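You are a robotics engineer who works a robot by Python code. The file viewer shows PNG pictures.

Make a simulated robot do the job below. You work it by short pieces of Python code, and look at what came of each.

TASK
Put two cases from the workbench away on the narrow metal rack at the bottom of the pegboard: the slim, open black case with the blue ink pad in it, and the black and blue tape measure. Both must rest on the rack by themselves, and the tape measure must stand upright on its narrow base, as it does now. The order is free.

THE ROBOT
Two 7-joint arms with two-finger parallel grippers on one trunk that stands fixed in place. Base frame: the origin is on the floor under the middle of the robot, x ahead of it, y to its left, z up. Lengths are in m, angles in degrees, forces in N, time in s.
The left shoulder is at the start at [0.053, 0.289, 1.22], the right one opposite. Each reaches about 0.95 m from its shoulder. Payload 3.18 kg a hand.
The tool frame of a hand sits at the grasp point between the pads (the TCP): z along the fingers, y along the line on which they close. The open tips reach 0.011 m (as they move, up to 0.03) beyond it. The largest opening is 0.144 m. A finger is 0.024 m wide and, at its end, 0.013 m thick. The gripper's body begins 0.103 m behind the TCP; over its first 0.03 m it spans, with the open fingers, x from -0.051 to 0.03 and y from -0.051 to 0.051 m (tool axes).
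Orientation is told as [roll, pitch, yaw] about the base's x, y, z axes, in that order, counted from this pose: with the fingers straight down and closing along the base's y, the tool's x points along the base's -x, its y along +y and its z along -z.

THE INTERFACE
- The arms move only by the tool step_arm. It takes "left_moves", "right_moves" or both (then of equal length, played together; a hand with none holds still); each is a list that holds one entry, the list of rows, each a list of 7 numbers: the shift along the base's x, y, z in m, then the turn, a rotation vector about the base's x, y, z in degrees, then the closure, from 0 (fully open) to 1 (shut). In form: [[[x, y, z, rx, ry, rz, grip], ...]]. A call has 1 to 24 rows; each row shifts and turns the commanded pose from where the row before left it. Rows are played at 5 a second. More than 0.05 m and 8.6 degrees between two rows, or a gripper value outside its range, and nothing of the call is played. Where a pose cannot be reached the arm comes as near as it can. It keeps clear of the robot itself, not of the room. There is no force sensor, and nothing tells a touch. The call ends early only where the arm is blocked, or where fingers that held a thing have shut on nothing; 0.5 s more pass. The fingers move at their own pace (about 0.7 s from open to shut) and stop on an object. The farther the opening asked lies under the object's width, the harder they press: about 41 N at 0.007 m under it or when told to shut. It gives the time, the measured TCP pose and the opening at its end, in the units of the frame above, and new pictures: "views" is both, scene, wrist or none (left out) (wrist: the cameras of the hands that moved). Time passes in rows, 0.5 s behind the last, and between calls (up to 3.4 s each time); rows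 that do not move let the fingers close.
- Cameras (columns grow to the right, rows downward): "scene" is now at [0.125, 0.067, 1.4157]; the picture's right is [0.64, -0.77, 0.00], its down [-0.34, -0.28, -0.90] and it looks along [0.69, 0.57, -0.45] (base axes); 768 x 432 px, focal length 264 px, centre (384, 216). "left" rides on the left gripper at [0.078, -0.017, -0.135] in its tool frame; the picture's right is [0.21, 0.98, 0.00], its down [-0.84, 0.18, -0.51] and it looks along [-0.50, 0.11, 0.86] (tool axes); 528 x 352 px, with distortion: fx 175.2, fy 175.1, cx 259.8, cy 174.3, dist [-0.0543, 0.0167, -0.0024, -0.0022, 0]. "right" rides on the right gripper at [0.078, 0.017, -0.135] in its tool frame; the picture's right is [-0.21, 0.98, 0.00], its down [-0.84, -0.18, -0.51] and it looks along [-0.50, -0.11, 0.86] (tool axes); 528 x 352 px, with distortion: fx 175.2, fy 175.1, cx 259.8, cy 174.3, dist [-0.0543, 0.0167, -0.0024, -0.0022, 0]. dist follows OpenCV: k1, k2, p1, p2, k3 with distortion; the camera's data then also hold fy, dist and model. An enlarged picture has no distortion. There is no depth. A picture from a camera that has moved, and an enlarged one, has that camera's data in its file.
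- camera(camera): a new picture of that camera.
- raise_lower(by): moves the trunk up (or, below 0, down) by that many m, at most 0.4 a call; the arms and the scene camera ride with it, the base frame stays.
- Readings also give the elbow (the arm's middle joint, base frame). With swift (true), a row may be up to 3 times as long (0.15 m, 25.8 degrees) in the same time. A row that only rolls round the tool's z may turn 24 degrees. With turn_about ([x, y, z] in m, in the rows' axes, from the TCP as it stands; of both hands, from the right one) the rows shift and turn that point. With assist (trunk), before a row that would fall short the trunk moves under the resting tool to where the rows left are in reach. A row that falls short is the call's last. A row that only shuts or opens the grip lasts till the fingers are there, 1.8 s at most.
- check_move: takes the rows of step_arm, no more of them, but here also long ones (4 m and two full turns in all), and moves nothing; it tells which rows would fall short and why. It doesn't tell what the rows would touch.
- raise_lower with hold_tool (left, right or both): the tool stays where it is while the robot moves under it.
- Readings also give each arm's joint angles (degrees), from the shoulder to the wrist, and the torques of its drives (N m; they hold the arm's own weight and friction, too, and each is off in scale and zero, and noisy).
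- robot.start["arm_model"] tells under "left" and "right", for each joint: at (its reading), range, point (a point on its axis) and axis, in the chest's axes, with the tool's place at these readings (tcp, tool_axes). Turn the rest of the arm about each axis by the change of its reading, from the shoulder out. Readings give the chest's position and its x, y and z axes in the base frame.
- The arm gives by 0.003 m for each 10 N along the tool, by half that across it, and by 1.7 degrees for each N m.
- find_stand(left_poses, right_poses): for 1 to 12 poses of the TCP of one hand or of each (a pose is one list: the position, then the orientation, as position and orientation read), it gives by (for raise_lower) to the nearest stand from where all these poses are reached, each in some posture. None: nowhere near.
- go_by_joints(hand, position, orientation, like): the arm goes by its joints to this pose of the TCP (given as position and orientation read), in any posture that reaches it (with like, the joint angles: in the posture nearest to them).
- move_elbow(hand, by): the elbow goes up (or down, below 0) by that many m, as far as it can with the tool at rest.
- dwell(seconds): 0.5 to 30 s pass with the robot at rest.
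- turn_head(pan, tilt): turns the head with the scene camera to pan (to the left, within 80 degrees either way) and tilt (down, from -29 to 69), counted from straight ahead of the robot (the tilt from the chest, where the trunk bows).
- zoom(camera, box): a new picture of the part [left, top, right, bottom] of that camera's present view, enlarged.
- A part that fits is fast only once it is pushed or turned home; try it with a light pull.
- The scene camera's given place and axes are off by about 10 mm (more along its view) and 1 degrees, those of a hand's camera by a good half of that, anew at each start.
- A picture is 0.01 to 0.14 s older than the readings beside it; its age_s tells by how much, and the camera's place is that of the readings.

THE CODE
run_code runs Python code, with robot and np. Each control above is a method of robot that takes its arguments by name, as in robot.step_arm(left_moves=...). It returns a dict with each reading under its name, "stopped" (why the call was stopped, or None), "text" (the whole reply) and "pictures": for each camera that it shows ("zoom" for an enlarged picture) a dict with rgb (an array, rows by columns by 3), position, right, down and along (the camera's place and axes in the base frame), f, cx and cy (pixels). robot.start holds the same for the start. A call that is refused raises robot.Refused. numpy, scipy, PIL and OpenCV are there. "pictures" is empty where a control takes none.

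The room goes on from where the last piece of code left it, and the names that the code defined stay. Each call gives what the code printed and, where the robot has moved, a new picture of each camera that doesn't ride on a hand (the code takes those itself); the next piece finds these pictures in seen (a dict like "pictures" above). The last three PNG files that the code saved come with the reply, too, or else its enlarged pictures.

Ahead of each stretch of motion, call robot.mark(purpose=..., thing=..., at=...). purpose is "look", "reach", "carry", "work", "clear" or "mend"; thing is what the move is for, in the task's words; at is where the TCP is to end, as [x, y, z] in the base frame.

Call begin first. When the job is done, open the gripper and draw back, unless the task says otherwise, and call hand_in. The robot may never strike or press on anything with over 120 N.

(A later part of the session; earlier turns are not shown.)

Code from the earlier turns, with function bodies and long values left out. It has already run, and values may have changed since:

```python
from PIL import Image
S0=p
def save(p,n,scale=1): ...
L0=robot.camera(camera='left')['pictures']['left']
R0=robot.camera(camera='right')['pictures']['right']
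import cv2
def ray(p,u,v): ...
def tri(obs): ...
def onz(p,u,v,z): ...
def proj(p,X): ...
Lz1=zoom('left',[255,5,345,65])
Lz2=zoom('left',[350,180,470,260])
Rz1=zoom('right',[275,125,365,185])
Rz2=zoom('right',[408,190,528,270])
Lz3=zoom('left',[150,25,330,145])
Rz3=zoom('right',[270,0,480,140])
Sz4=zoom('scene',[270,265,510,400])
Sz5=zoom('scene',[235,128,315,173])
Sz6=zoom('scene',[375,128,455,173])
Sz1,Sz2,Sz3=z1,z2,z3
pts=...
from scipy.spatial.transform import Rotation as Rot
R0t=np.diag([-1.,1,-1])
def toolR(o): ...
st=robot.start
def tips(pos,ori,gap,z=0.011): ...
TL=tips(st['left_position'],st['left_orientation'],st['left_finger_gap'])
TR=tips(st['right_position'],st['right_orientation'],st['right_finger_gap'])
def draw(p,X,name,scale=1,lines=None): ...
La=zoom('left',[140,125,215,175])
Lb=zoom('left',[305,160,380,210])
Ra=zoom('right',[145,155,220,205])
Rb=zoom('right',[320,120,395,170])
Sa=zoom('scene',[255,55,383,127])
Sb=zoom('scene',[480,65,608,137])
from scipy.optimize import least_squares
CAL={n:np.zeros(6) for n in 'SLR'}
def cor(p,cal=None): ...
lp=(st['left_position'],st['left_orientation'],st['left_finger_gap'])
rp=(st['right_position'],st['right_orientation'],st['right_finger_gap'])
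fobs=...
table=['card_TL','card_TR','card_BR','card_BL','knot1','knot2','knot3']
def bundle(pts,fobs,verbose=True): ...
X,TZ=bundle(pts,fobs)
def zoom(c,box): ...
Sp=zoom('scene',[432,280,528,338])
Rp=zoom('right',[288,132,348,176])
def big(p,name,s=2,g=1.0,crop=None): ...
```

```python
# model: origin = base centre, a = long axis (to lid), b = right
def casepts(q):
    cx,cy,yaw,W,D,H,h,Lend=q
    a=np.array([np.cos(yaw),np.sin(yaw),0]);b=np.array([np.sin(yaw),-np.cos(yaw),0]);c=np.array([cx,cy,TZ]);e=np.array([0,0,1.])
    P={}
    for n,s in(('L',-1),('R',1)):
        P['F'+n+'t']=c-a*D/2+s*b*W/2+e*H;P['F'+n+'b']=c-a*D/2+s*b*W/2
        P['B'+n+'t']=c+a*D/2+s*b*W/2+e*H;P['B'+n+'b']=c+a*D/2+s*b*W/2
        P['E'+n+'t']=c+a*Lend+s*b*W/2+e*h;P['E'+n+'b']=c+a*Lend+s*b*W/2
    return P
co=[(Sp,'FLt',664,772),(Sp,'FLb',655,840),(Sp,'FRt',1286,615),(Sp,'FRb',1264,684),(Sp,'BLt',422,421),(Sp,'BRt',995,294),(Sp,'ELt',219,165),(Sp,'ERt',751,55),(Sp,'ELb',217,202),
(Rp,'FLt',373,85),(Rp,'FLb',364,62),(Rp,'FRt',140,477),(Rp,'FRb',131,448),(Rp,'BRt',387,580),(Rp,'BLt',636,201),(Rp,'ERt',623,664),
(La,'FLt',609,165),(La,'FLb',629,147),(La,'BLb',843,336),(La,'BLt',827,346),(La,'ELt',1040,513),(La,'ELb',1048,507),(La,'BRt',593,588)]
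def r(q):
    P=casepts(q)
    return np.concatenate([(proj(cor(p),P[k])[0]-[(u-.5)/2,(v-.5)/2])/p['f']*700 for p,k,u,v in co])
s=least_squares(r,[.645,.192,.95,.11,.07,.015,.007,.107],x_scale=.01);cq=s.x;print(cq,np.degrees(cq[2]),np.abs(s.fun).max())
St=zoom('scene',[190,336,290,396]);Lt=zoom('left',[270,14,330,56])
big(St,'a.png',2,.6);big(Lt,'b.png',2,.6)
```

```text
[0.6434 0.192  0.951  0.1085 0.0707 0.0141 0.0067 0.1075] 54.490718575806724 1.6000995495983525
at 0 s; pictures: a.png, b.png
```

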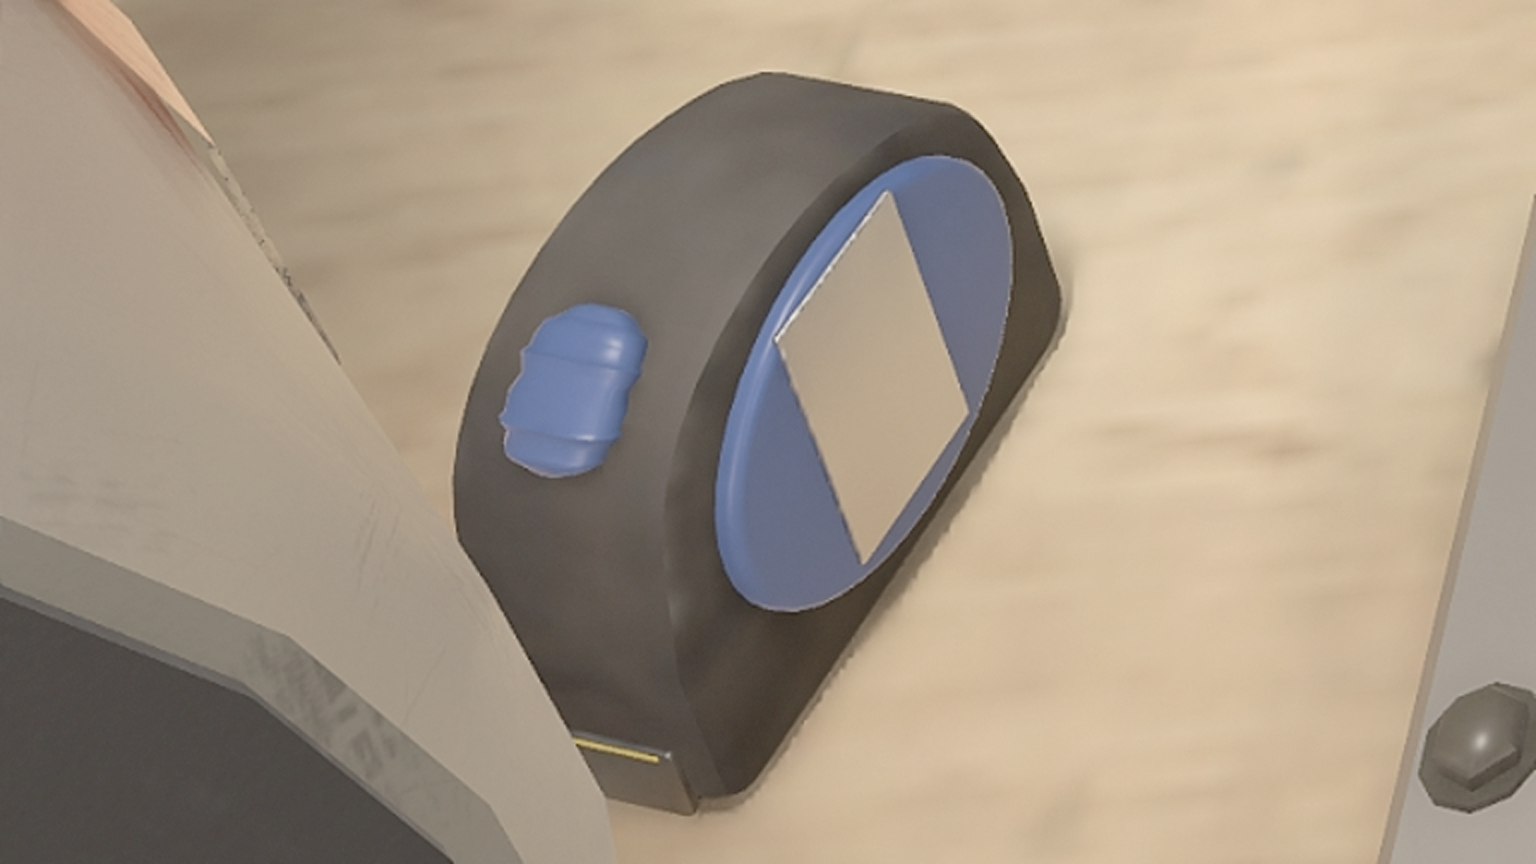

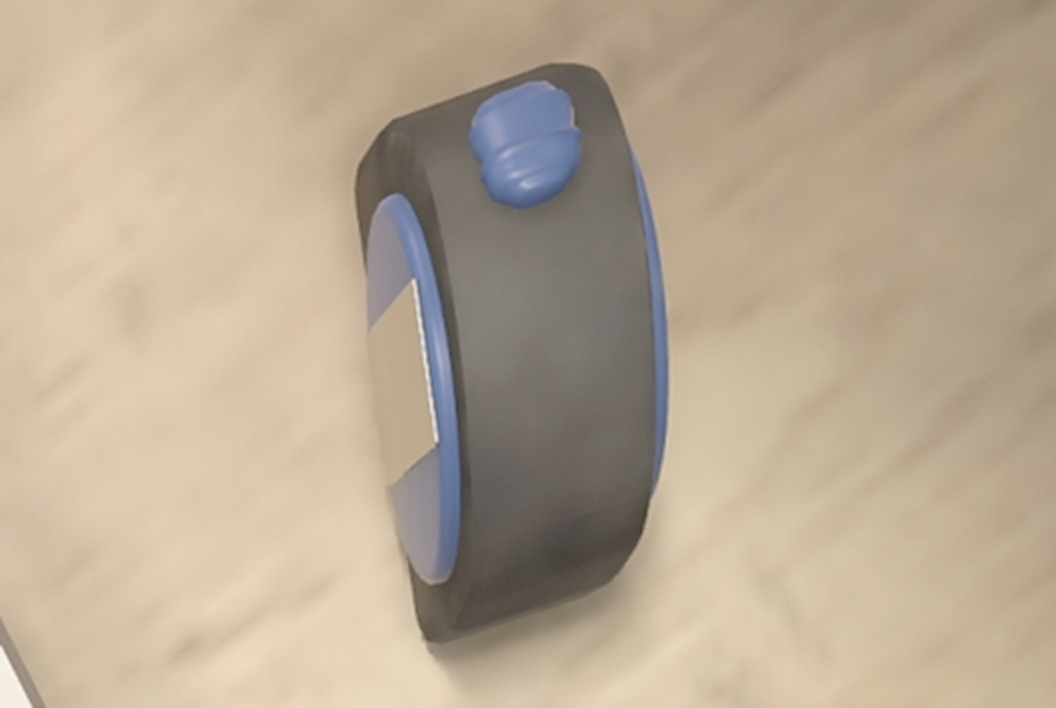

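```python
def h(u): return (u-.5)/2
cS,cL=cor(St),cor(Lt)
for n,a,b in [('clip top near',(776,341),(414,279)),('clip top far',(889,191),(438,443)),('clip bot near',(864,563),(369,333)),('clip bot far',(968,411),(393,486)),('button',(575,385),(525,125))]:
    print(n,*tri([(cS,h(a[0]),h(a[1])),(cL,h(b[0]),h(b[1]))]))
for n,p,u,v in [('near bottom',cS,745,793),('far bottom',cS,1060,322),('hook',cS,697,815),('far bottom L',cL,428,641),('near bottom L',cL,356,175)]:
    print(n,onz(p,h(u),h(v),TZ+.002))
def tapemodel(c,yaw,L=.072,W=.032,H=.072,z=None):
    z=TZ if z is None else z
    a=np.array([np.cos(yaw),np.sin(yaw),0]);b=np.array([np.sin(yaw),-np.cos(yaw),0]);e=np.array([0,0,1.]);c=np.array([c[0],c[1],z])
    prof=[(L/2,0)]+[(L/2*np.cos(t),H-L/2+L/2*np.sin(t)) for t in np.linspace(0,np.pi,13)]+[(-L/2,0)]
    n=len(prof)
    P=np.array([c+a*x+e*y+s*b*W/2 for s in(-1,1) for x,y in prof])
    return P,[(k*n+i,k*n+(i+1)%n) for k in(0,1) for i in range(n)]+[(0,n),(n-1,2*n-1)]
def wire(p,P,ls,scale=1,g=.7):
    im=cv2.resize((255*(p['rgb']/255.)**g).astype(np.uint8),None,fx=scale,fy=scale,interpolation=cv2.INTER_CUBIC)
    uv=(proj(cor(p),P)+.5)*scale-.5
    for a,b in ls:
        if np.abs(uv[[a,b]]).max()<1e4: cv2.line(im,tuple(np.round(uv[a]).astype(int).tolist()),tuple(np.round(uv[b]).astype(int).tolist()),(0,255,0),1)
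    return im
```

```text
clip top near [0.2156 0.4876 0.9606] [0.0001, 0.0001]
clip top far [0.2347 0.4977 0.9605] [0.0, 0.0]
clip bot near [0.2158 0.4871 0.9165] [0.0001, 0.0001]
clip bot far [0.235  0.4977 0.9158] [0.0001, 0.0001]
button [0.1959 0.4979 0.9645] [0.0006, 0.0006]
near bottom [0.194  0.4791 0.9043]
far bottom [0.2523 0.5103 0.9043]
hook [0.1889 0.4811 0.9043]
far bottom L [0.2538 0.5123 0.9043]
near bottom L [0.1935 0.4799 0.9043]
at 0 s; pictures: none, as the robot has not moved
```

```python
TC=np.array([.2164,.509]);TY=np.radians(28.3)
P,ls=tapemodel(TC,TY)
Image.fromarray(wire(St,P,ls)).save('a.png');Image.fromarray(wire(Lt,P,ls)).save('b.png')
AM=robot.start['arm_model']['left']
at=np.array(AM['at']);rng=np.array(AM['range']);JP=np.array(AM['point']);JA=np.array(AM['axis']);JA/=np.linalg.norm(JA,axis=1)[:,None]
CP=np.array(st['chest position']);CR=np.array(st['chest axes']).T
def fk(q,dz=0,full=False):
    R=np.eye(3);t=np.zeros(3);ps=[]
    Rs=Rot.from_rotvec(JA*np.radians(np.array(q)-at)[:,None]).as_matrix()
    for i in range(7):
        ps.append(R@JP[i]+t)
        t=t+R@(JP[i]-Rs[i]@JP[i]);R=R@Rs[i]
    p=CP+[0,0,dz]+CR@(R@np.array(AM['tcp'])+t);M=CR@R@np.array(AM['tool_axes']).T
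    if full: return p,M,np.array([CP+[0,0,dz]+CR@x for x in ps])
    return p,M
def ik(p,M,q0,dz=0,w=1e-4):
    q0=np.clip(q0,rng[:,0]+1.01,rng[:,1]-1.01)
    def r(q):
        a,B=fk(q,dz);return np.r_[(a-p)*10,Rot.from_matrix(B@M.T).as_rotvec()*2,(q-q0)*w]
    s=least_squares(r,q0,bounds=(rng[:,0]+1,rng[:,1]-1),x_scale=30,max_nfev=60)
    return s.x,np.linalg.norm(s.fun[:6])
def handR(yaw,tilt,flip=False):
    # fingers lean from straight down toward heading yaw by tilt
    return Rot.from_euler('z',yaw,degrees=True).as_matrix()@Rot.from_euler('y',-tilt,degrees=True).as_matrix()@Rot.from_euler('z',180*flip,degrees=True).as_matrix()@R0t
def ori(M): return Rot.from_matrix(M@R0t.T).as_euler('xyz',degrees=True)
print(fk(at,full=True))
def sols(p,M,dz=0,n=14):
    rs=np.random.RandomState(0);out=[]
    for i in range(n):
        q0=at if i==0 else rs.uniform(rng[:,0],rng[:,1])
        q,e=ik(np.array(p),M,q0,dz)
        if e<.01: out.append(q)
    return out
for name,p,yaw in [('tape',[.2164,.509,.945],28.3),('case',[.643,.192,.93],-35.5),('rackL',[.60,.835,1.27],45.4),('rackM',[.72,.71,1.26],45.4)]:
  for tilt in (25,35,45):
    for flip in (0,1):
        M=handR(yaw,tilt,flip)
        r=robot.find_stand(left_poses=[list(p)+list(ori(M))])
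        print(name,tilt,flip,r['text'][:150].replace('\n',' '))
```

```text
(array([0.4019, 0.4393, 1.3883]), array([[-1.    , -0.0008,  0.001 ],
       [-0.0008,  1.    , -0.0008],
       [-0.0009, -0.0008, -1.    ]]), array([[0.0519, 0.2162, 1.2206],
       [0.052 , 0.2892, 1.2206],
       [0.0597, 0.362 , 1.3016],
       [0.1055, 0.5198, 1.4988],
       [0.1995, 0.5092, 1.5587],
       [0.4017, 0.4396, 1.6393],
       [0.4017, 0.4395, 1.5843]]))
tape 25 0 by: None
tape 25 1 by: None
tape 35 0 by: None
tape 35 1 by: None
tape 45 0 by: None
tape 45 1 by: None
case 25 0 by: 0.0
case 25 1 by: 0.0
case 35 0 by: 0.0
case 35 1 by: 0.0
case 45 0 by: 0.0
case 45 1 by: 0.0
rackL 25 0 by: None
rackL 25 1 by: None
rackL 35 0 by: None
rackL 35 1 by: None
rackL 45 0 by: 0.0
rackL 45 1 by: 0.0
rackM 25 0 by: None
rackM 25 1 by: None
rackM 35 0 by: None
rackM 35 1 by: None
rackM 45 0 by: 0.0
rackM 45 1 by: 0.0
at 0 s; pictures: scene, a.png, b.png
```

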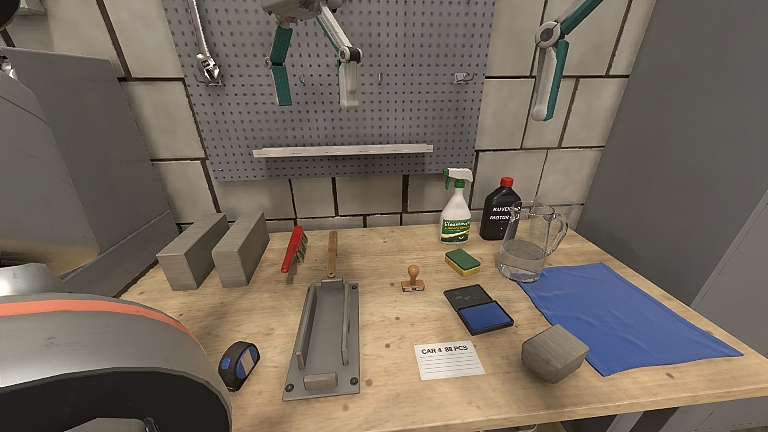

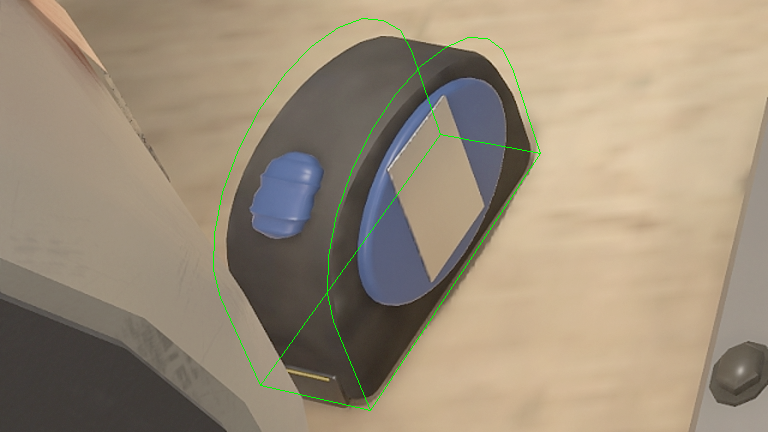

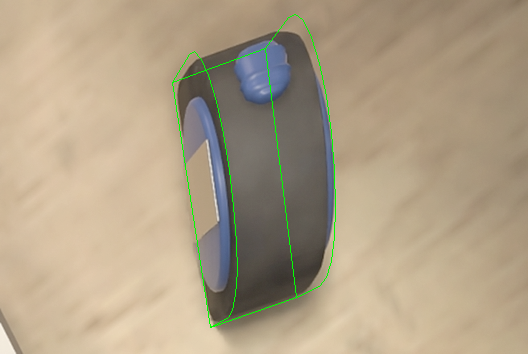

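```python
def fs(p,M): return robot.find_stand(left_poses=[[float(x) for x in list(p)+list(ori(M))]])['by']
for name,p,yaw in [('tape',[.2164,.509,.945],28.3),('tape',[.2164,.509,.945],208.3)]:
  for tilt in (0,10,20,30,35,40,45,50,55,60,70):
    print(name,yaw,tilt,[fs(p,handR(yaw,tilt,f)) for f in(0,1)])
RL,RR=X['rackL_seam'],X['rackR_seam']
U=(RR-RL);U[2]=0;RLEN=np.linalg.norm(U);U/=RLEN;N=np.array([-U[1],U[0],0]);RZ=1.2266;RYAW=np.degrees(np.arctan2(N[1],N[0]))
def rack(s,d,z): return np.array([RL[0],RL[1],RZ])+U*s+N*d+[0,0,z]
print(U,N,RYAW,RLEN,(X['rackL_back']-RL)@N,(X['rackR_back']-RL)@N)
for s in(.1,.2,.3,.4):
    print(s,[(t,fs(rack(s,.035,.04),handR(RYAW,t))) for t in(32,35,38,41,44,47,50)])
```

```text
tape 28.3 0 [0.0, 0.0]
tape 28.3 10 [None, None]
tape 28.3 20 [None, None]
tape 28.3 30 [None, None]
tape 28.3 35 [None, None]
tape 28.3 40 [None, None]
tape 28.3 45 [None, None]
tape 28.3 50 [None, None]
tape 28.3 55 [None, None]
tape 28.3 60 [None, None]
tape 28.3 70 [None, None]
tape 208.3 0 [0.0, 0.0]
tape 208.3 10 [0.0, 0.0]
tape 208.3 20 [0.0, 0.0]
tape 208.3 30 [0.0, 0.0]
tape 208.3 35 [0.0, 0.0]
tape 208.3 40 [0.0, 0.0]
tape 208.3 45 [0.0, 0.0]
tape 208.3 50 [0.0, 0.0]
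tape 208.3 55 [0.0, 0.0]
tape 208.3 60 [0.0, 0.0]
tape 208.3 70 [0.0, 0.0]
[ 0.7117 -0.7025  0.    ] [0.7025 0.7117 0.    ] 45.374689376070506 0.5378475673263955 0.09633513291674903 0.0971632945820641
0.1 [(32, None), (35, 0.0), (38, 0.0), (41, 0.0), (44, 0.0), (47, 0.0), (50, 0.0)]
0.2 [(32, None), (35, None), (38, 0.0), (41, 0.0), (44, 0.0), (47, 0.0), (50, 0.0)]
0.3 [(32, None), (35, None), (38, None), (41, None), (44, 0.0), (47, 0.0), (50, 0.0)]
0.4 [(32, None), (35, None), (38, None), (41, None), (44, None), (47, None), (50, None)]
at 0 s; pictures: scene
```

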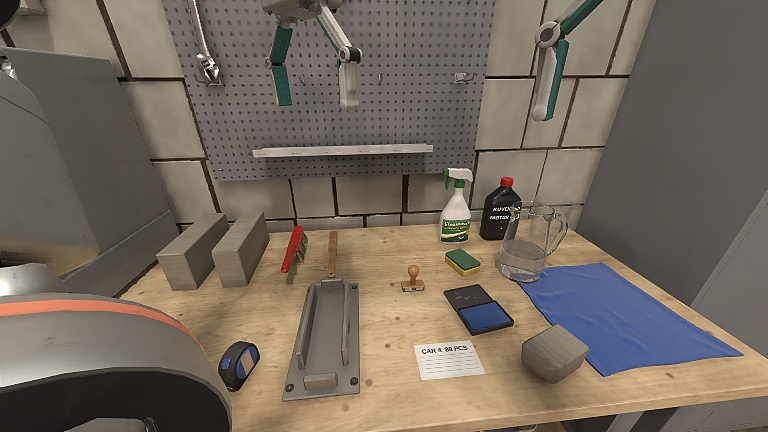

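```python
cS0=cor(S0)
def onwall(p,u,v,d=.0967):
    o,r=ray(p,u,v);t=((rack(0,d,0)-o)@N)/(r@N);return o+t*r
def torack(P): P=np.array(P)-rack(0,0,0);return np.array([P@U,P@N,P[2]])
for n,u,v in [('hook1',304,83),('hook2',380,83),('hook3',458,78),('wrench',215,83)]: print(n,torack(onwall(cS0,u,v)))
for n,u,v in [('stamp',413,289),('sponge',463,275),('jug',520,277),('stone',552,375),('blockA',185,289),('blockB',235,287),('brush',290,283),('spray',454,241),('benchLback',178,226),('benchL',118,299),('benchFront',400,422)]: print(n,onz(cS0,u,v,TZ))
print('stamp top',tri([(cS0,413,265),(cor(L0),231,165)]))
print('blockB top',tri([(cS0,238,251),(cor(L0),373,110)]))
def rows_between(poses,grip=0):
    out=[]
    for (p0,M0),(p1,M1) in zip(poses[:-1],poses[1:]):
        out.append([float(x) for x in list(np.array(p1)-p0)+list(Rot.from_matrix(M1@M0.T).as_rotvec(degrees=True))+[grip]])
    return out
cur=(np.array(st['left_position']),toolR(st['left_orientation']))
CY=np.degrees(cq[2])-90
def caseseq(f):
    return [([.62,.21,1.03],handR(CY,45,f)),([.635,.198,.935],handR(CY,45,f)),([.62,.21,1.03],handR(CY,45,f)),([.56,.5,1.3],handR(10,45,f)),(rack(.14,-.1,.11),handR(RYAW,43,f)),(rack(.14,.03,.08),handR(RYAW,40,f)),(rack(.14,.03,.043),handR(RYAW,38,f)),(rack(.14,-.1,.11),handR(RYAW,38,f))]
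def tapeseq(f,sg=-1):
    return [([.38,.62,1.2],handR(28.3,0,1-f)),([.26,.53,1.03],handR(208.3,45,f)),([.2164,.509,.95],handR(208.3,45,f)),([.2364,.509,1.05],handR(208.3,45,f))]+([([.3,.6,1.15],handR(155,45,f)),([.45,.65,1.25],handR(100,45,f))] if sg<0 else [([.35,.45,1.15],handR(275,45,f)),([.5,.5,1.25],handR(340,45,f))])+[(rack(.26,-.08,.1),handR(RYAW,45,f)),(rack(.26,.04,.08),handR(RYAW,45,f)),(rack(.26,.04,.045),handR(RYAW,45,f))]
for f in (0,1):
    r=robot.check_move(left_moves=[rows_between([cur]+caseseq(f))]);print('case',f,r)
for f in (0,1):
  for sg in(-1,1):
    r=robot.check_move(left_moves=[rows_between([cur]+tapeseq(f,sg))]);print('tape',f,sg,r['text'])
    try:
        r=robot.check_move(left_moves=[rows_between([cur]+caseseq(0)+tapeseq(f,sg))]);print('both',f,sg,r['text'])
    except Exception as e: print(e)
```

```text
hook1 [0.155  0.0967 0.1884]
hook2 [0.3838 0.0967 0.1871]
hook3 [0.6303 0.0967 0.1998]
wrench [-0.098   0.0967  0.1898]
stamp [0.624  0.3826 0.9023]
sponge [0.7669 0.3011 0.9023]
jug [0.8624 0.1681 0.9023]
stone [0.591  0.0399 0.9023]
blockA [0.2263 0.8755 0.9023]
blockB [0.3178 0.7751 0.9023]
brush [0.4245 0.6694 0.9023]
spray [0.9266 0.4076 0.9023]
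benchLback [0.3364 1.329  0.9023]
benchL [0.1005 0.9701 0.9023]
benchFront [0.3417 0.2203 0.9023]
stamp top (array([0.6213, 0.3846, 0.9841]), [0.0003, 0.0003])
blockB top (array([0.3459, 0.7546, 1.0165]), [0.0009, 0.0009])
case 0 {'stopped': None, 'text': 'left hand would fall short: row 1, 2, 3, 4, 5, 6, 7, 8 (row 1: joint 2, 7 at its end (1 is at the shoulder); short by 0.204 m and 24.0 degrees; another posture of the arm reaches the last pose; with assist the robot looks for a place from which the rows are in reach)', 'left hand would fall short': 'row 1, 2, 3, 4, 5, 6, 7, 8 (row 1: joint 2, 7 at its end (1 is at the shoulder); short by 0.204 m and 24.0 degrees; another posture of the arm reaches the last pose; with assist the robot looks for a place from which the rows are in reach)', 'pictures': {}}
case 1 {'stopped': None, 'text': 'left hand would fall short: row 1, 2, 3, 4, 5 (row 1: joint 6, 7 at its end (1 is at the shoulder); short by 0.388 m and 121.0 degrees; another posture of the arm reaches the last pose; with assist the robot looks for a place from which the rows are in reach)', 'left hand would fall short': 'row 1, 2, 3, 4, 5 (row 1: joint 6, 7 at its end (1 is at the shoulder); short by 0.388 m and 121.0 degrees; another posture of the arm reaches the last pose; with assist the robot looks for a place from which the rows are in reach)', 'pictures': {}}
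tape 0 -1 every row is in reach
both 0 -1 left hand would fall short: row 1, 2, 3, 4, 5, 6, 7, 8, 9 (row 1: joint 2, 7 at its end (1 is at the shoulder); short by 0.204 m and 24.0 degrees; another posture of the arm reaches the last pose; with assist the robot looks for a place from which the rows are in reach)
tape 0 1 left hand would fall short: row 7, 8, 9 (row 7: joint 2, 7 at its end (1 is at the shoulder); short by 0.118 m and 41.0 degrees; another posture of the arm reaches the last pose; with assist the robot looks for a place from which the rows are in reach)
both 0 1 left hand would fall short: row 1, 2, 3, 4, 5, 6, 7, 8, 9, 15, 16, 17 (row 1: joint 2, 7 at its end (1 is at the shoulder); short by 0.204 m and 24.0 degrees; another posture of the arm reaches the last pose; with assist the robot looks for a place from which the rows are in reach)
tape 1 -1 every row is in reach
both 1 -1 left hand would fall short: row 1, 2, 3, 4, 5, 6, 7, 8, 9 (row 1: joint 2, 7 at its end (1 is at the shoulder); short by 0.204 m and 24.0 degrees; another posture of the arm reaches the last pose; with assist the robot looks for a place from which the rows are in reach)
tape 1 1 left hand would fall short: row 5, 6, 7, 8, 9 (row 5: joint 6, 7 at its end (1 is at the shoulder); short by 0.122 m and 52.0 degrees; another posture of the arm reaches the last pose; with assist the robot looks for a place from which the rows are in reach)
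both 1 1 left hand would fall short: row 1, 2, 3, 4, 5, 6, 7, 8, 9, 13, 14, 15, 16, 17 (row 1: joint 2, 7 at its end (1 is at the shoulder); short by 0.204 m and 24.0 degrees; another posture of the arm reaches the last pose; with assist the robot looks for a place from which the rows are in reach)
at 0 s; pictures: scene
```

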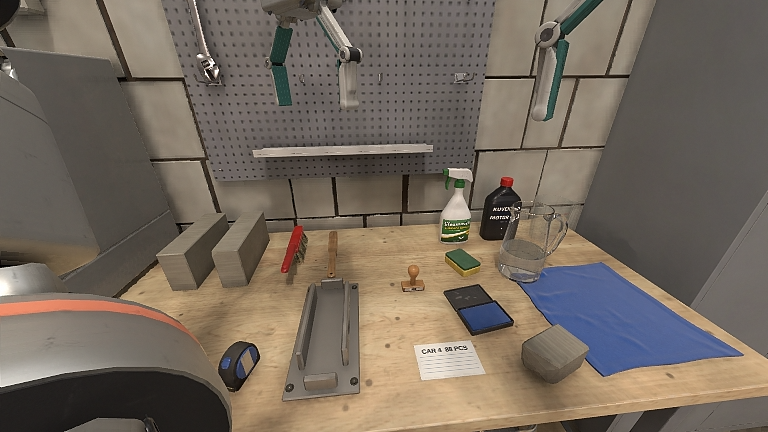

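```python
from scipy.spatial.transform import Slerp
def sim(q,poses,n=6,dz=0):
    for (p0,M0),(p1,M1) in zip(poses[:-1],poses[1:]):
        sl=Slerp([0,1],Rot.from_matrix([M0,M1]));em=0
        for t in np.linspace(0,1,n+1)[1:]:
            q,e=ik(np.array(p0)*(1-t)+np.array(p1)*t,sl(t).as_matrix(),q,dz,w=3e-4);em=max(e,em)
        J=fk(q,dz,True)[2]
        print(np.round(p1,2),np.round(q),'el',np.round(J[3],2),'wr',np.round(J[5],2),round(em,3))
    return q
for f in(0,1):
    seq=[cur]+tapeseq(f)+[(rack(.26,-.1,.12),handR(RYAW,45,f))]+caseseq(f)
    print(f,robot.check_move(left_moves=[rows_between(seq)])['text'])
    sim(at,seq)
```

```text
0 every row is in reach
[0.38 0.62 1.2 ] [  13.  117.   -2.   95. -104.  122.  -10.] el [0.05 0.61 1.39] wr [0.38 0.62 1.45] 0.0
[0.26 0.53 1.03] [ -9. 108.  -9. 102. -97. 133. -13.] el [0.1  0.64 1.32] wr [0.42 0.61 1.21] 0.0
[0.22 0.51 0.95] [  0. 103. -26. 110. -96. 118.  -1.] el [0.08 0.65 1.29] wr [0.37 0.59 1.13] 0.0
[0.24 0.51 1.05] [  1. 112. -18. 109. -92. 129.  -9.] el [0.08 0.63 1.35] wr [0.39 0.59 1.23] 0.0
[0.3  0.6  1.15] [ -15.  140.   -7.  103. -103.  128.  -64.] el [0.16 0.53 1.48] wr [0.46 0.53 1.33] 0.0
[0.45 0.65 1.25] [ -13.  145.    3.   97. -114.  108. -101.] el [0.15 0.5  1.5 ] wr [0.48 0.48 1.43] 0.0
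[0.62 0.63 1.33] [ -17.  136.   20.   82. -107.   79. -141.] el [0.16 0.53 1.47] wr [0.5  0.51 1.5 ] 0.0
[0.71 0.72 1.31] [ -40.  140.   28.   48.  -97.   73. -159.] el [0.26 0.51 1.42] wr [0.58 0.59 1.48] 0.0
[0.71 0.72 1.27] [ -40.  137.   28.   54.  -99.   69. -153.] el [0.25 0.53 1.41] wr [0.58 0.59 1.45] 0.0
[0.61 0.62 1.35] [ -14.  138.   20.   83. -106.   82. -142.] el [0.15 0.53 1.48] wr [0.48 0.49 1.52] 0.0
[0.62 0.21 1.03] [ -51.  134.   38.  116. -119.   24. -136.] el [0.28 0.54 1.37] wr [0.48 0.31 1.21] 0.0
[0.64 0.2  0.94] [ -65.  139.   39.  110. -149.   21. -109.] el [0.32 0.51 1.32] wr [0.49 0.3  1.11] 0.0
[0.62 0.21 1.03] [ -43.  144.   25.  116. -131.   12. -111.] el [0.28 0.49 1.42] wr [0.48 0.31 1.21] 0.0
[0.56 0.5  1.3 ] [   7.  140.    0.  109.  -76.   48. -158.] el [0.05 0.52 1.5 ] wr [0.39 0.47 1.48] 0.001
[0.52 0.7  1.34] [   2.  146.  -12.   88.  -79.   61. -151.] el [0.08 0.5  1.52] wr [0.4  0.58 1.52] 0.0
[0.61 0.79 1.31] [ -26.  136.    8.   52.  -80.   70. -171.] el [0.2  0.54 1.44] wr [0.5  0.68 1.5 ] 0.002
[0.61 0.79 1.27] [ -27.  134.    7.   55.  -80.   68. -169.] el [0.2  0.55 1.43] wr [0.51 0.68 1.47] 0.0
[0.52 0.7  1.34] [   0.  139.   -4.   83.  -86.   75. -158.] el [0.09 0.53 1.5 ] wr [0.41 0.59 1.53] 0.0
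1 every row is in reach
[0.38 0.62 1.2 ] [  11.  109.    8.   95. -120.  136.  165.] el [0.06 0.63 1.34] wr [0.38 0.62 1.45] 0.0
[0.26 0.53 1.03] [  -4.  100.   -6.  102. -113.  147.  163.] el [0.09 0.65 1.27] wr [0.42 0.61 1.21] 0.0
[0.22 0.51 0.95] [ 107.   95. -120.  110. -120.  142.  171.] el [0.05 0.65 1.2 ] wr [0.37 0.59 1.13] 0.006
[0.24 0.51 1.05] [  41.   95.  -43.  109. -127.  163.  158.] el [0.06 0.65 1.25] wr [0.39 0.59 1.23] 0.002
[0.3  0.6  1.15] [ -15.  130.    2.  103. -122.  146.  109.] el [0.14 0.57 1.44] wr [0.46 0.53 1.33] 0.001
[0.45 0.65 1.25] [ -14.  137.   12.   97. -127.  121.   74.] el [0.15 0.53 1.47] wr [0.48 0.48 1.43] 0.0
[0.62 0.63 1.33] [ -21.  131.   31.   82. -117.   88.   36.] el [0.17 0.55 1.44] wr [0.5  0.51 1.5 ] 0.0
[0.71 0.72 1.31] [ -43.  137.   38.   48. -107.   77.   20.] el [0.26 0.52 1.41] wr [0.58 0.59 1.48] 0.0
[0.71 0.72 1.27] [ -43.  134.   38.   54. -109.   74.   26.] el [0.25 0.54 1.4 ] wr [0.58 0.59 1.45] 0.0
[0.61 0.62 1.35] [ -18.  132.   30.   83. -117.   91.   35.] el [0.16 0.55 1.45] wr [0.48 0.49 1.52] 0.0
[0.62 0.21 1.03] [ -56.  131.   45.  116. -119.   30.   38.] el [0.28 0.55 1.34] wr [0.48 0.31 1.21] 0.0
[0.64 0.2  0.94] [ -65.  139.   39.  110. -149.   21.   71.] el [0.32 0.51 1.32] wr [0.49 0.3  1.11] 0.0
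[0.62 0.21 1.03] [ -43.  144.   25.  116. -131.   12.   69.] el [0.28 0.49 1.42] wr [0.48 0.31 1.21] 0.0
[0.56 0.5  1.3 ] [  7. 140.   0. 109. -76.  48.  22.] el [0.05 0.52 1.5 ] wr [0.39 0.47 1.48] 0.001
[0.52 0.7  1.34] [  2. 146. -12.  88. -79.  61.  29.] el [0.08 0.5  1.52] wr [0.4  0.58 1.52] 0.0
[0.61 0.79 1.31] [-26. 139.  -0.  52. -70.  67.   8.] el [0.2  0.53 1.45] wr [0.5  0.68 1.5 ] 0.0
[0.61 0.79 1.27] [-27. 138.  -0.  55. -70.  64.  10.] el [0.2  0.53 1.44] wr [0.51 0.68 1.47] 0.0
[0.52 0.7  1.34] [ -1. 145. -11.  83. -75.  68.  21.] el [0.09 0.5  1.52] wr [0.41 0.59 1.53] 0.0
at 0 s; pictures: scene
```

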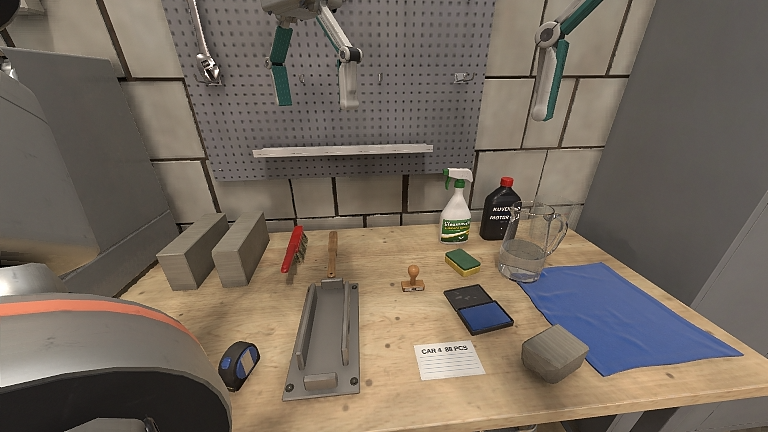

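```python
H1=zoom('scene',[430,58,494,94]);H2=zoom('scene',[272,60,336,96]);H3=zoom('left',[380,0,528,200])
```

```text
at 0 s; pictures: 138_zoom.png, 139_zoom.png, 140_zoom.png
```

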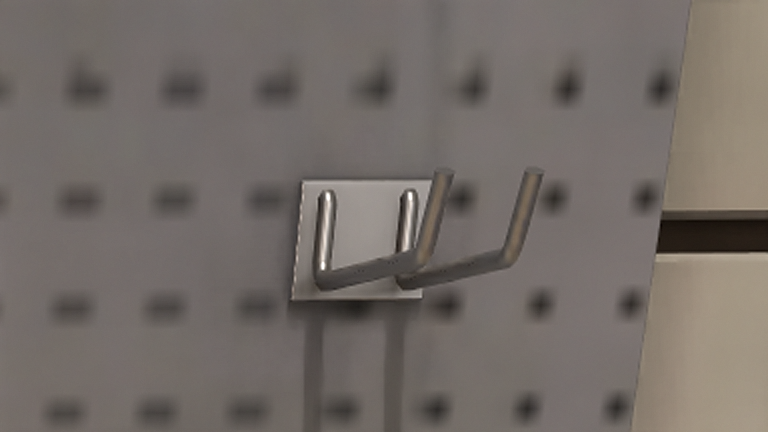

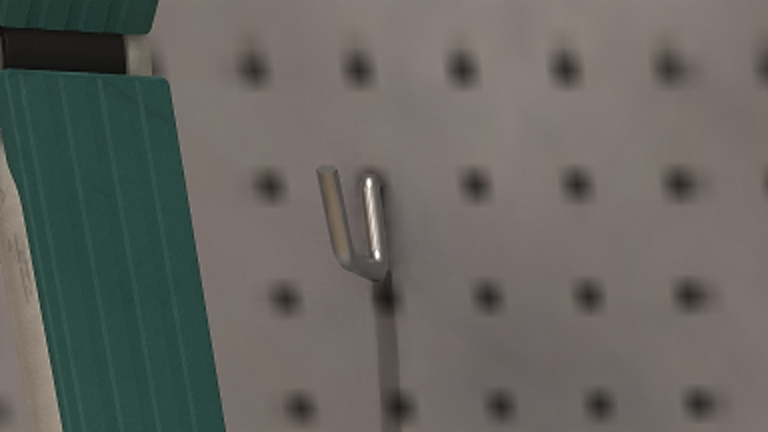

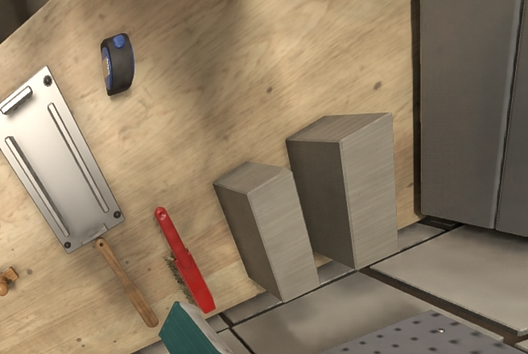

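```python
def ons(p,u,v,s):
    o,r=ray(p,u,v);t=((rack(s,0,0)-o)@U)/(r@U);return o+t*r
for p,b,t in[(H1,(322,281),(445,171)),(H2,(378,272),(327,170))]:
    B=torack(onwall(cor(p),*b,d=.094));print(B,torack(ons(cor(p),*t,B[0])))
from scipy.interpolate import PchipInterpolator
# state: x,y,z,heading,tilt,grip ; camera on top (flip=1)
def pose(w): return np.array(w[:3]),handR(w[3],w[4],1)
W=np.array([*st['left_position'],180,0,0.]);CMD=cur
def plan(ways,v=.04,om=7.,ease=True,W0=None,C0=None):
    W0=W if W0 is None else W0;C0=CMD if C0 is None else C0
    ws=np.array([W0]+[np.array(w,float) for w in ways])
    def cost(a,b): return max(np.linalg.norm(a[:3]-b[:3])/v,np.degrees(Rot.from_matrix(pose(a)[1]@pose(b)[1].T).magnitude())/om,1e-4)
    t=np.r_[0,np.cumsum([cost(a,b) for a,b in zip(ws[:-1],ws[1:])])]
    f=PchipInterpolator(t,ws);tt=np.linspace(0,t[-1],200);d=f(tt)
    s=np.r_[0,np.cumsum([cost(a,b) for a,b in zip(d[:-1],d[1:])])]
    n=int(np.ceil(s[-1]+(1.0 if ease else 0)));wt=np.ones(n)
    if ease and n>2: wt[0]=wt[-1]=.5
    out=f(np.interp(np.cumsum(wt)/wt.sum()*s[-1],s,tt));out[-1]=ws[-1]
    rows=rows_between([C0]+[pose(w) for w in out])
    for r,w in zip(rows,out): r[6]=float(np.clip(w[5],0,1))
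    return rows,out
def report(r):
    print('t',r['t'],'stopped',r['stopped'],'pos',r['left_position'],'ori',r['left_orientation'],'gap',r['left_finger_gap'],'\n q',r['left_joint angles'],'tq',r['left_joint torques'],'el',r['left_elbow'])
    print(' err',np.array(r['left_position'])-CMD[0],Rot.from_matrix(toolR(r['left_orientation'])@CMD[1].T).as_rotvec(degrees=True))
def go(ways,views='wrist',**k):
    global W,CMD,last
    rows,out=plan(ways,**k)
    for i in range(0,len(rows),24):
        fin=i+24>=len(rows)
        r=robot.step_arm(left_moves=[rows[i:i+24]],views=views if fin else 'none')
        W=out[min(i+24,len(rows))-1].copy();CMD=pose(W);last=r
        if r['stopped'] or 'short' in r['text']: print(r['text']);break
    for n,p in r['pictures'].items(): p['cam']={'scene':'S','left':'L','right':'R'}[n]
    report(r);return r
def chk(ways,**k):
    rows,out=plan(ways,**k)
    if len(rows)>24:
        idx=np.unique(np.linspace(0,len(out)-1,24).round().astype(int));rows=rows_between([CMD]+[pose(out[i]) for i in idx],float(W[5]))
    print(len(out),robot.check_move(left_moves=[rows])['text'])
TT=46
zt=handR(208.3,TT,1)[:,2]
TG=np.array([*TC,TZ+.04])-zt*.012
print(TG,zt)
pre=[[.37,.56,1.2,198,22,.2],[*(TG-zt*.10),208.3,TT,.42]]
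chk(pre)
chk(pre+[[*TG,208.3,TT,.42],[*(TG+[.01,0,.08]),208.3,TT,.42],[.3,.6,1.15,155,TT,1],[.45,.65,1.27,100,TT,1],[*rack(.27,-.06,.10),RYAW,TT,1],[*rack(.27,.04,.08),RYAW,TT,1],[*rack(.27,.04,.048),RYAW,TT,1]])
```

```text
[0.6267 0.094  0.1902] [0.6267 0.018  0.2124]
[0.1541 0.094  0.1893] [0.1541 0.0406 0.2097]
[0.224  0.5131 0.9506] [-0.6334 -0.341  -0.6947]
12 every row is in reach
44 every row is in reach
at 0 s; pictures: scene
```

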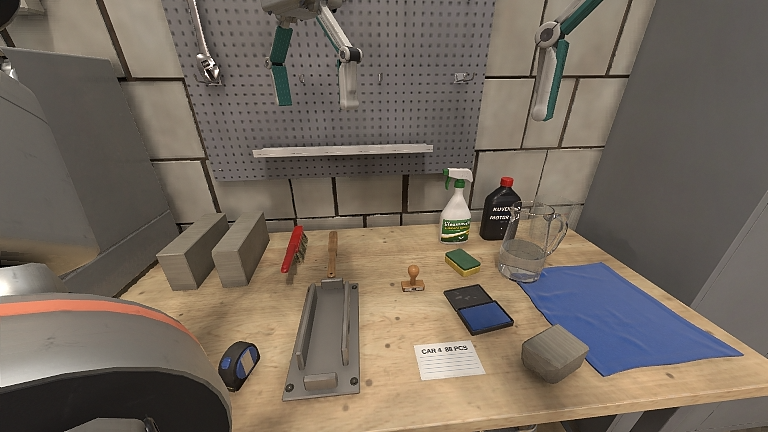

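```python
robot.mark(purpose='reach',thing='black and blue tape measure',at=[float(x) for x in TG])
r=go(pre,views='both')
L1=r['pictures']['left'];r1=r
P,ls=tapemodel(TC,TY,.07,.032,.07)
Image.fromarray(wire(L1,P,ls,2)).save('a.png')
print(r['chest position'],r['chest axes'])
```

```text
t 3.0 stopped None pos [0.2848, 0.5474, 1.023] ori [0.2, 46.2, 28.5] gap 0.0836 
 q [-23.8, 106.4, 5.9, 94.3, -104.1, 139.7, 160.6] tq [10.59, 17.39, 8.78, -0.64, 0.27, 0.92, 0.11] el [0.1249, 0.6397, 1.3048]
 err [-0.0025  0.0002  0.0029] [0.0269 0.2419 0.0559]
[0.0318, 0.0005, 1.2209] [[0.9999, 0.0, -0.0118], [0.0, 1.0, 0.0], [0.0118, 0.0, 0.9999]]
at 3 s; pictures: scene, a.png
```

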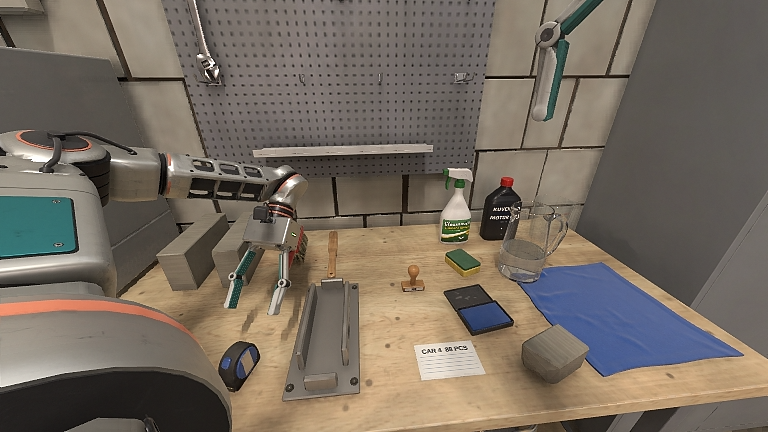

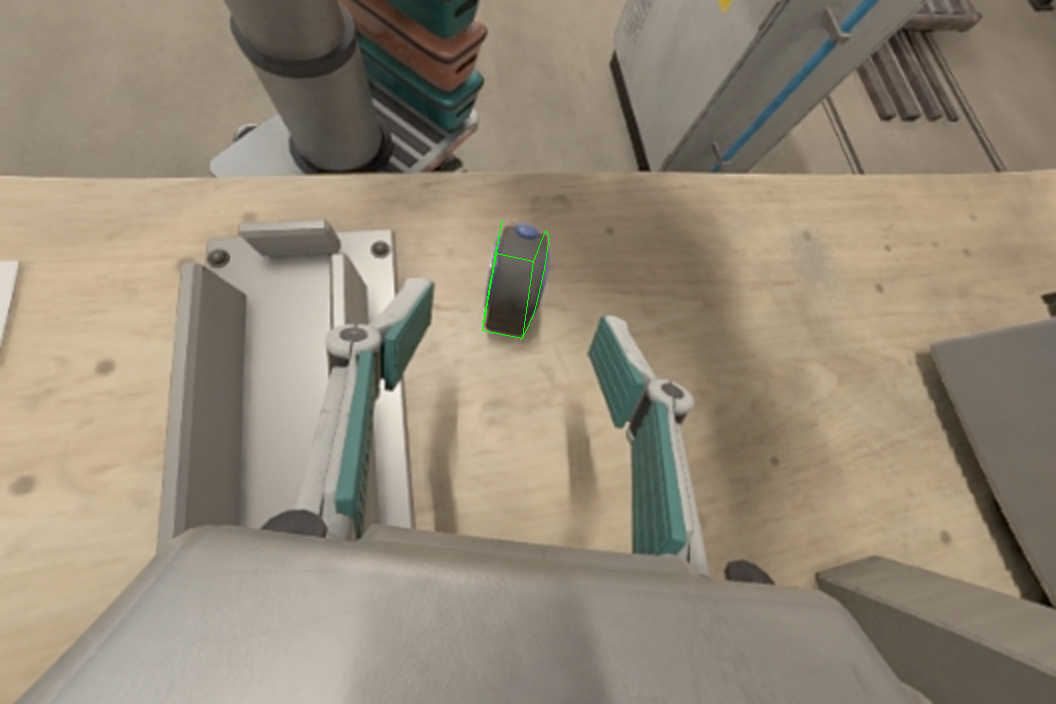

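```python
rr=robot.camera(camera='left');print(rr['text']);print({k:v for k,v in rr['pictures']['left'].items() if k!='rgb'})
L1a=zoom('left',[185,100,335,200]);L1b=zoom('left',[0,110,210,250]);S1a=zoom('scene',[165,195,385,320])
Image.fromarray(wire(L1a,P,ls,2)).save('a.png');big(L1b,'b.png',2);big(S1a,'c.png',2)
```

```text
taken
{'position': array([0.3309, 0.551 , 1.1703]), 'right': array([-0.591 ,  0.792 ,  0.1534]), 'down': array([ 0.7506,  0.6096, -0.255 ]), 'along': array([-0.2955, -0.0356, -0.9547]), 'f': 175.2, 'cx': 259.8, 'cy': 174.3, 'fy': 175.1, 'dist': array([-0.0543,  0.0167, -0.0024, -0.0022,  0.    ]), 'model': 'radial', 'age_s': 0.07}
at 3 s; pictures: a.png, b.png, c.png
```

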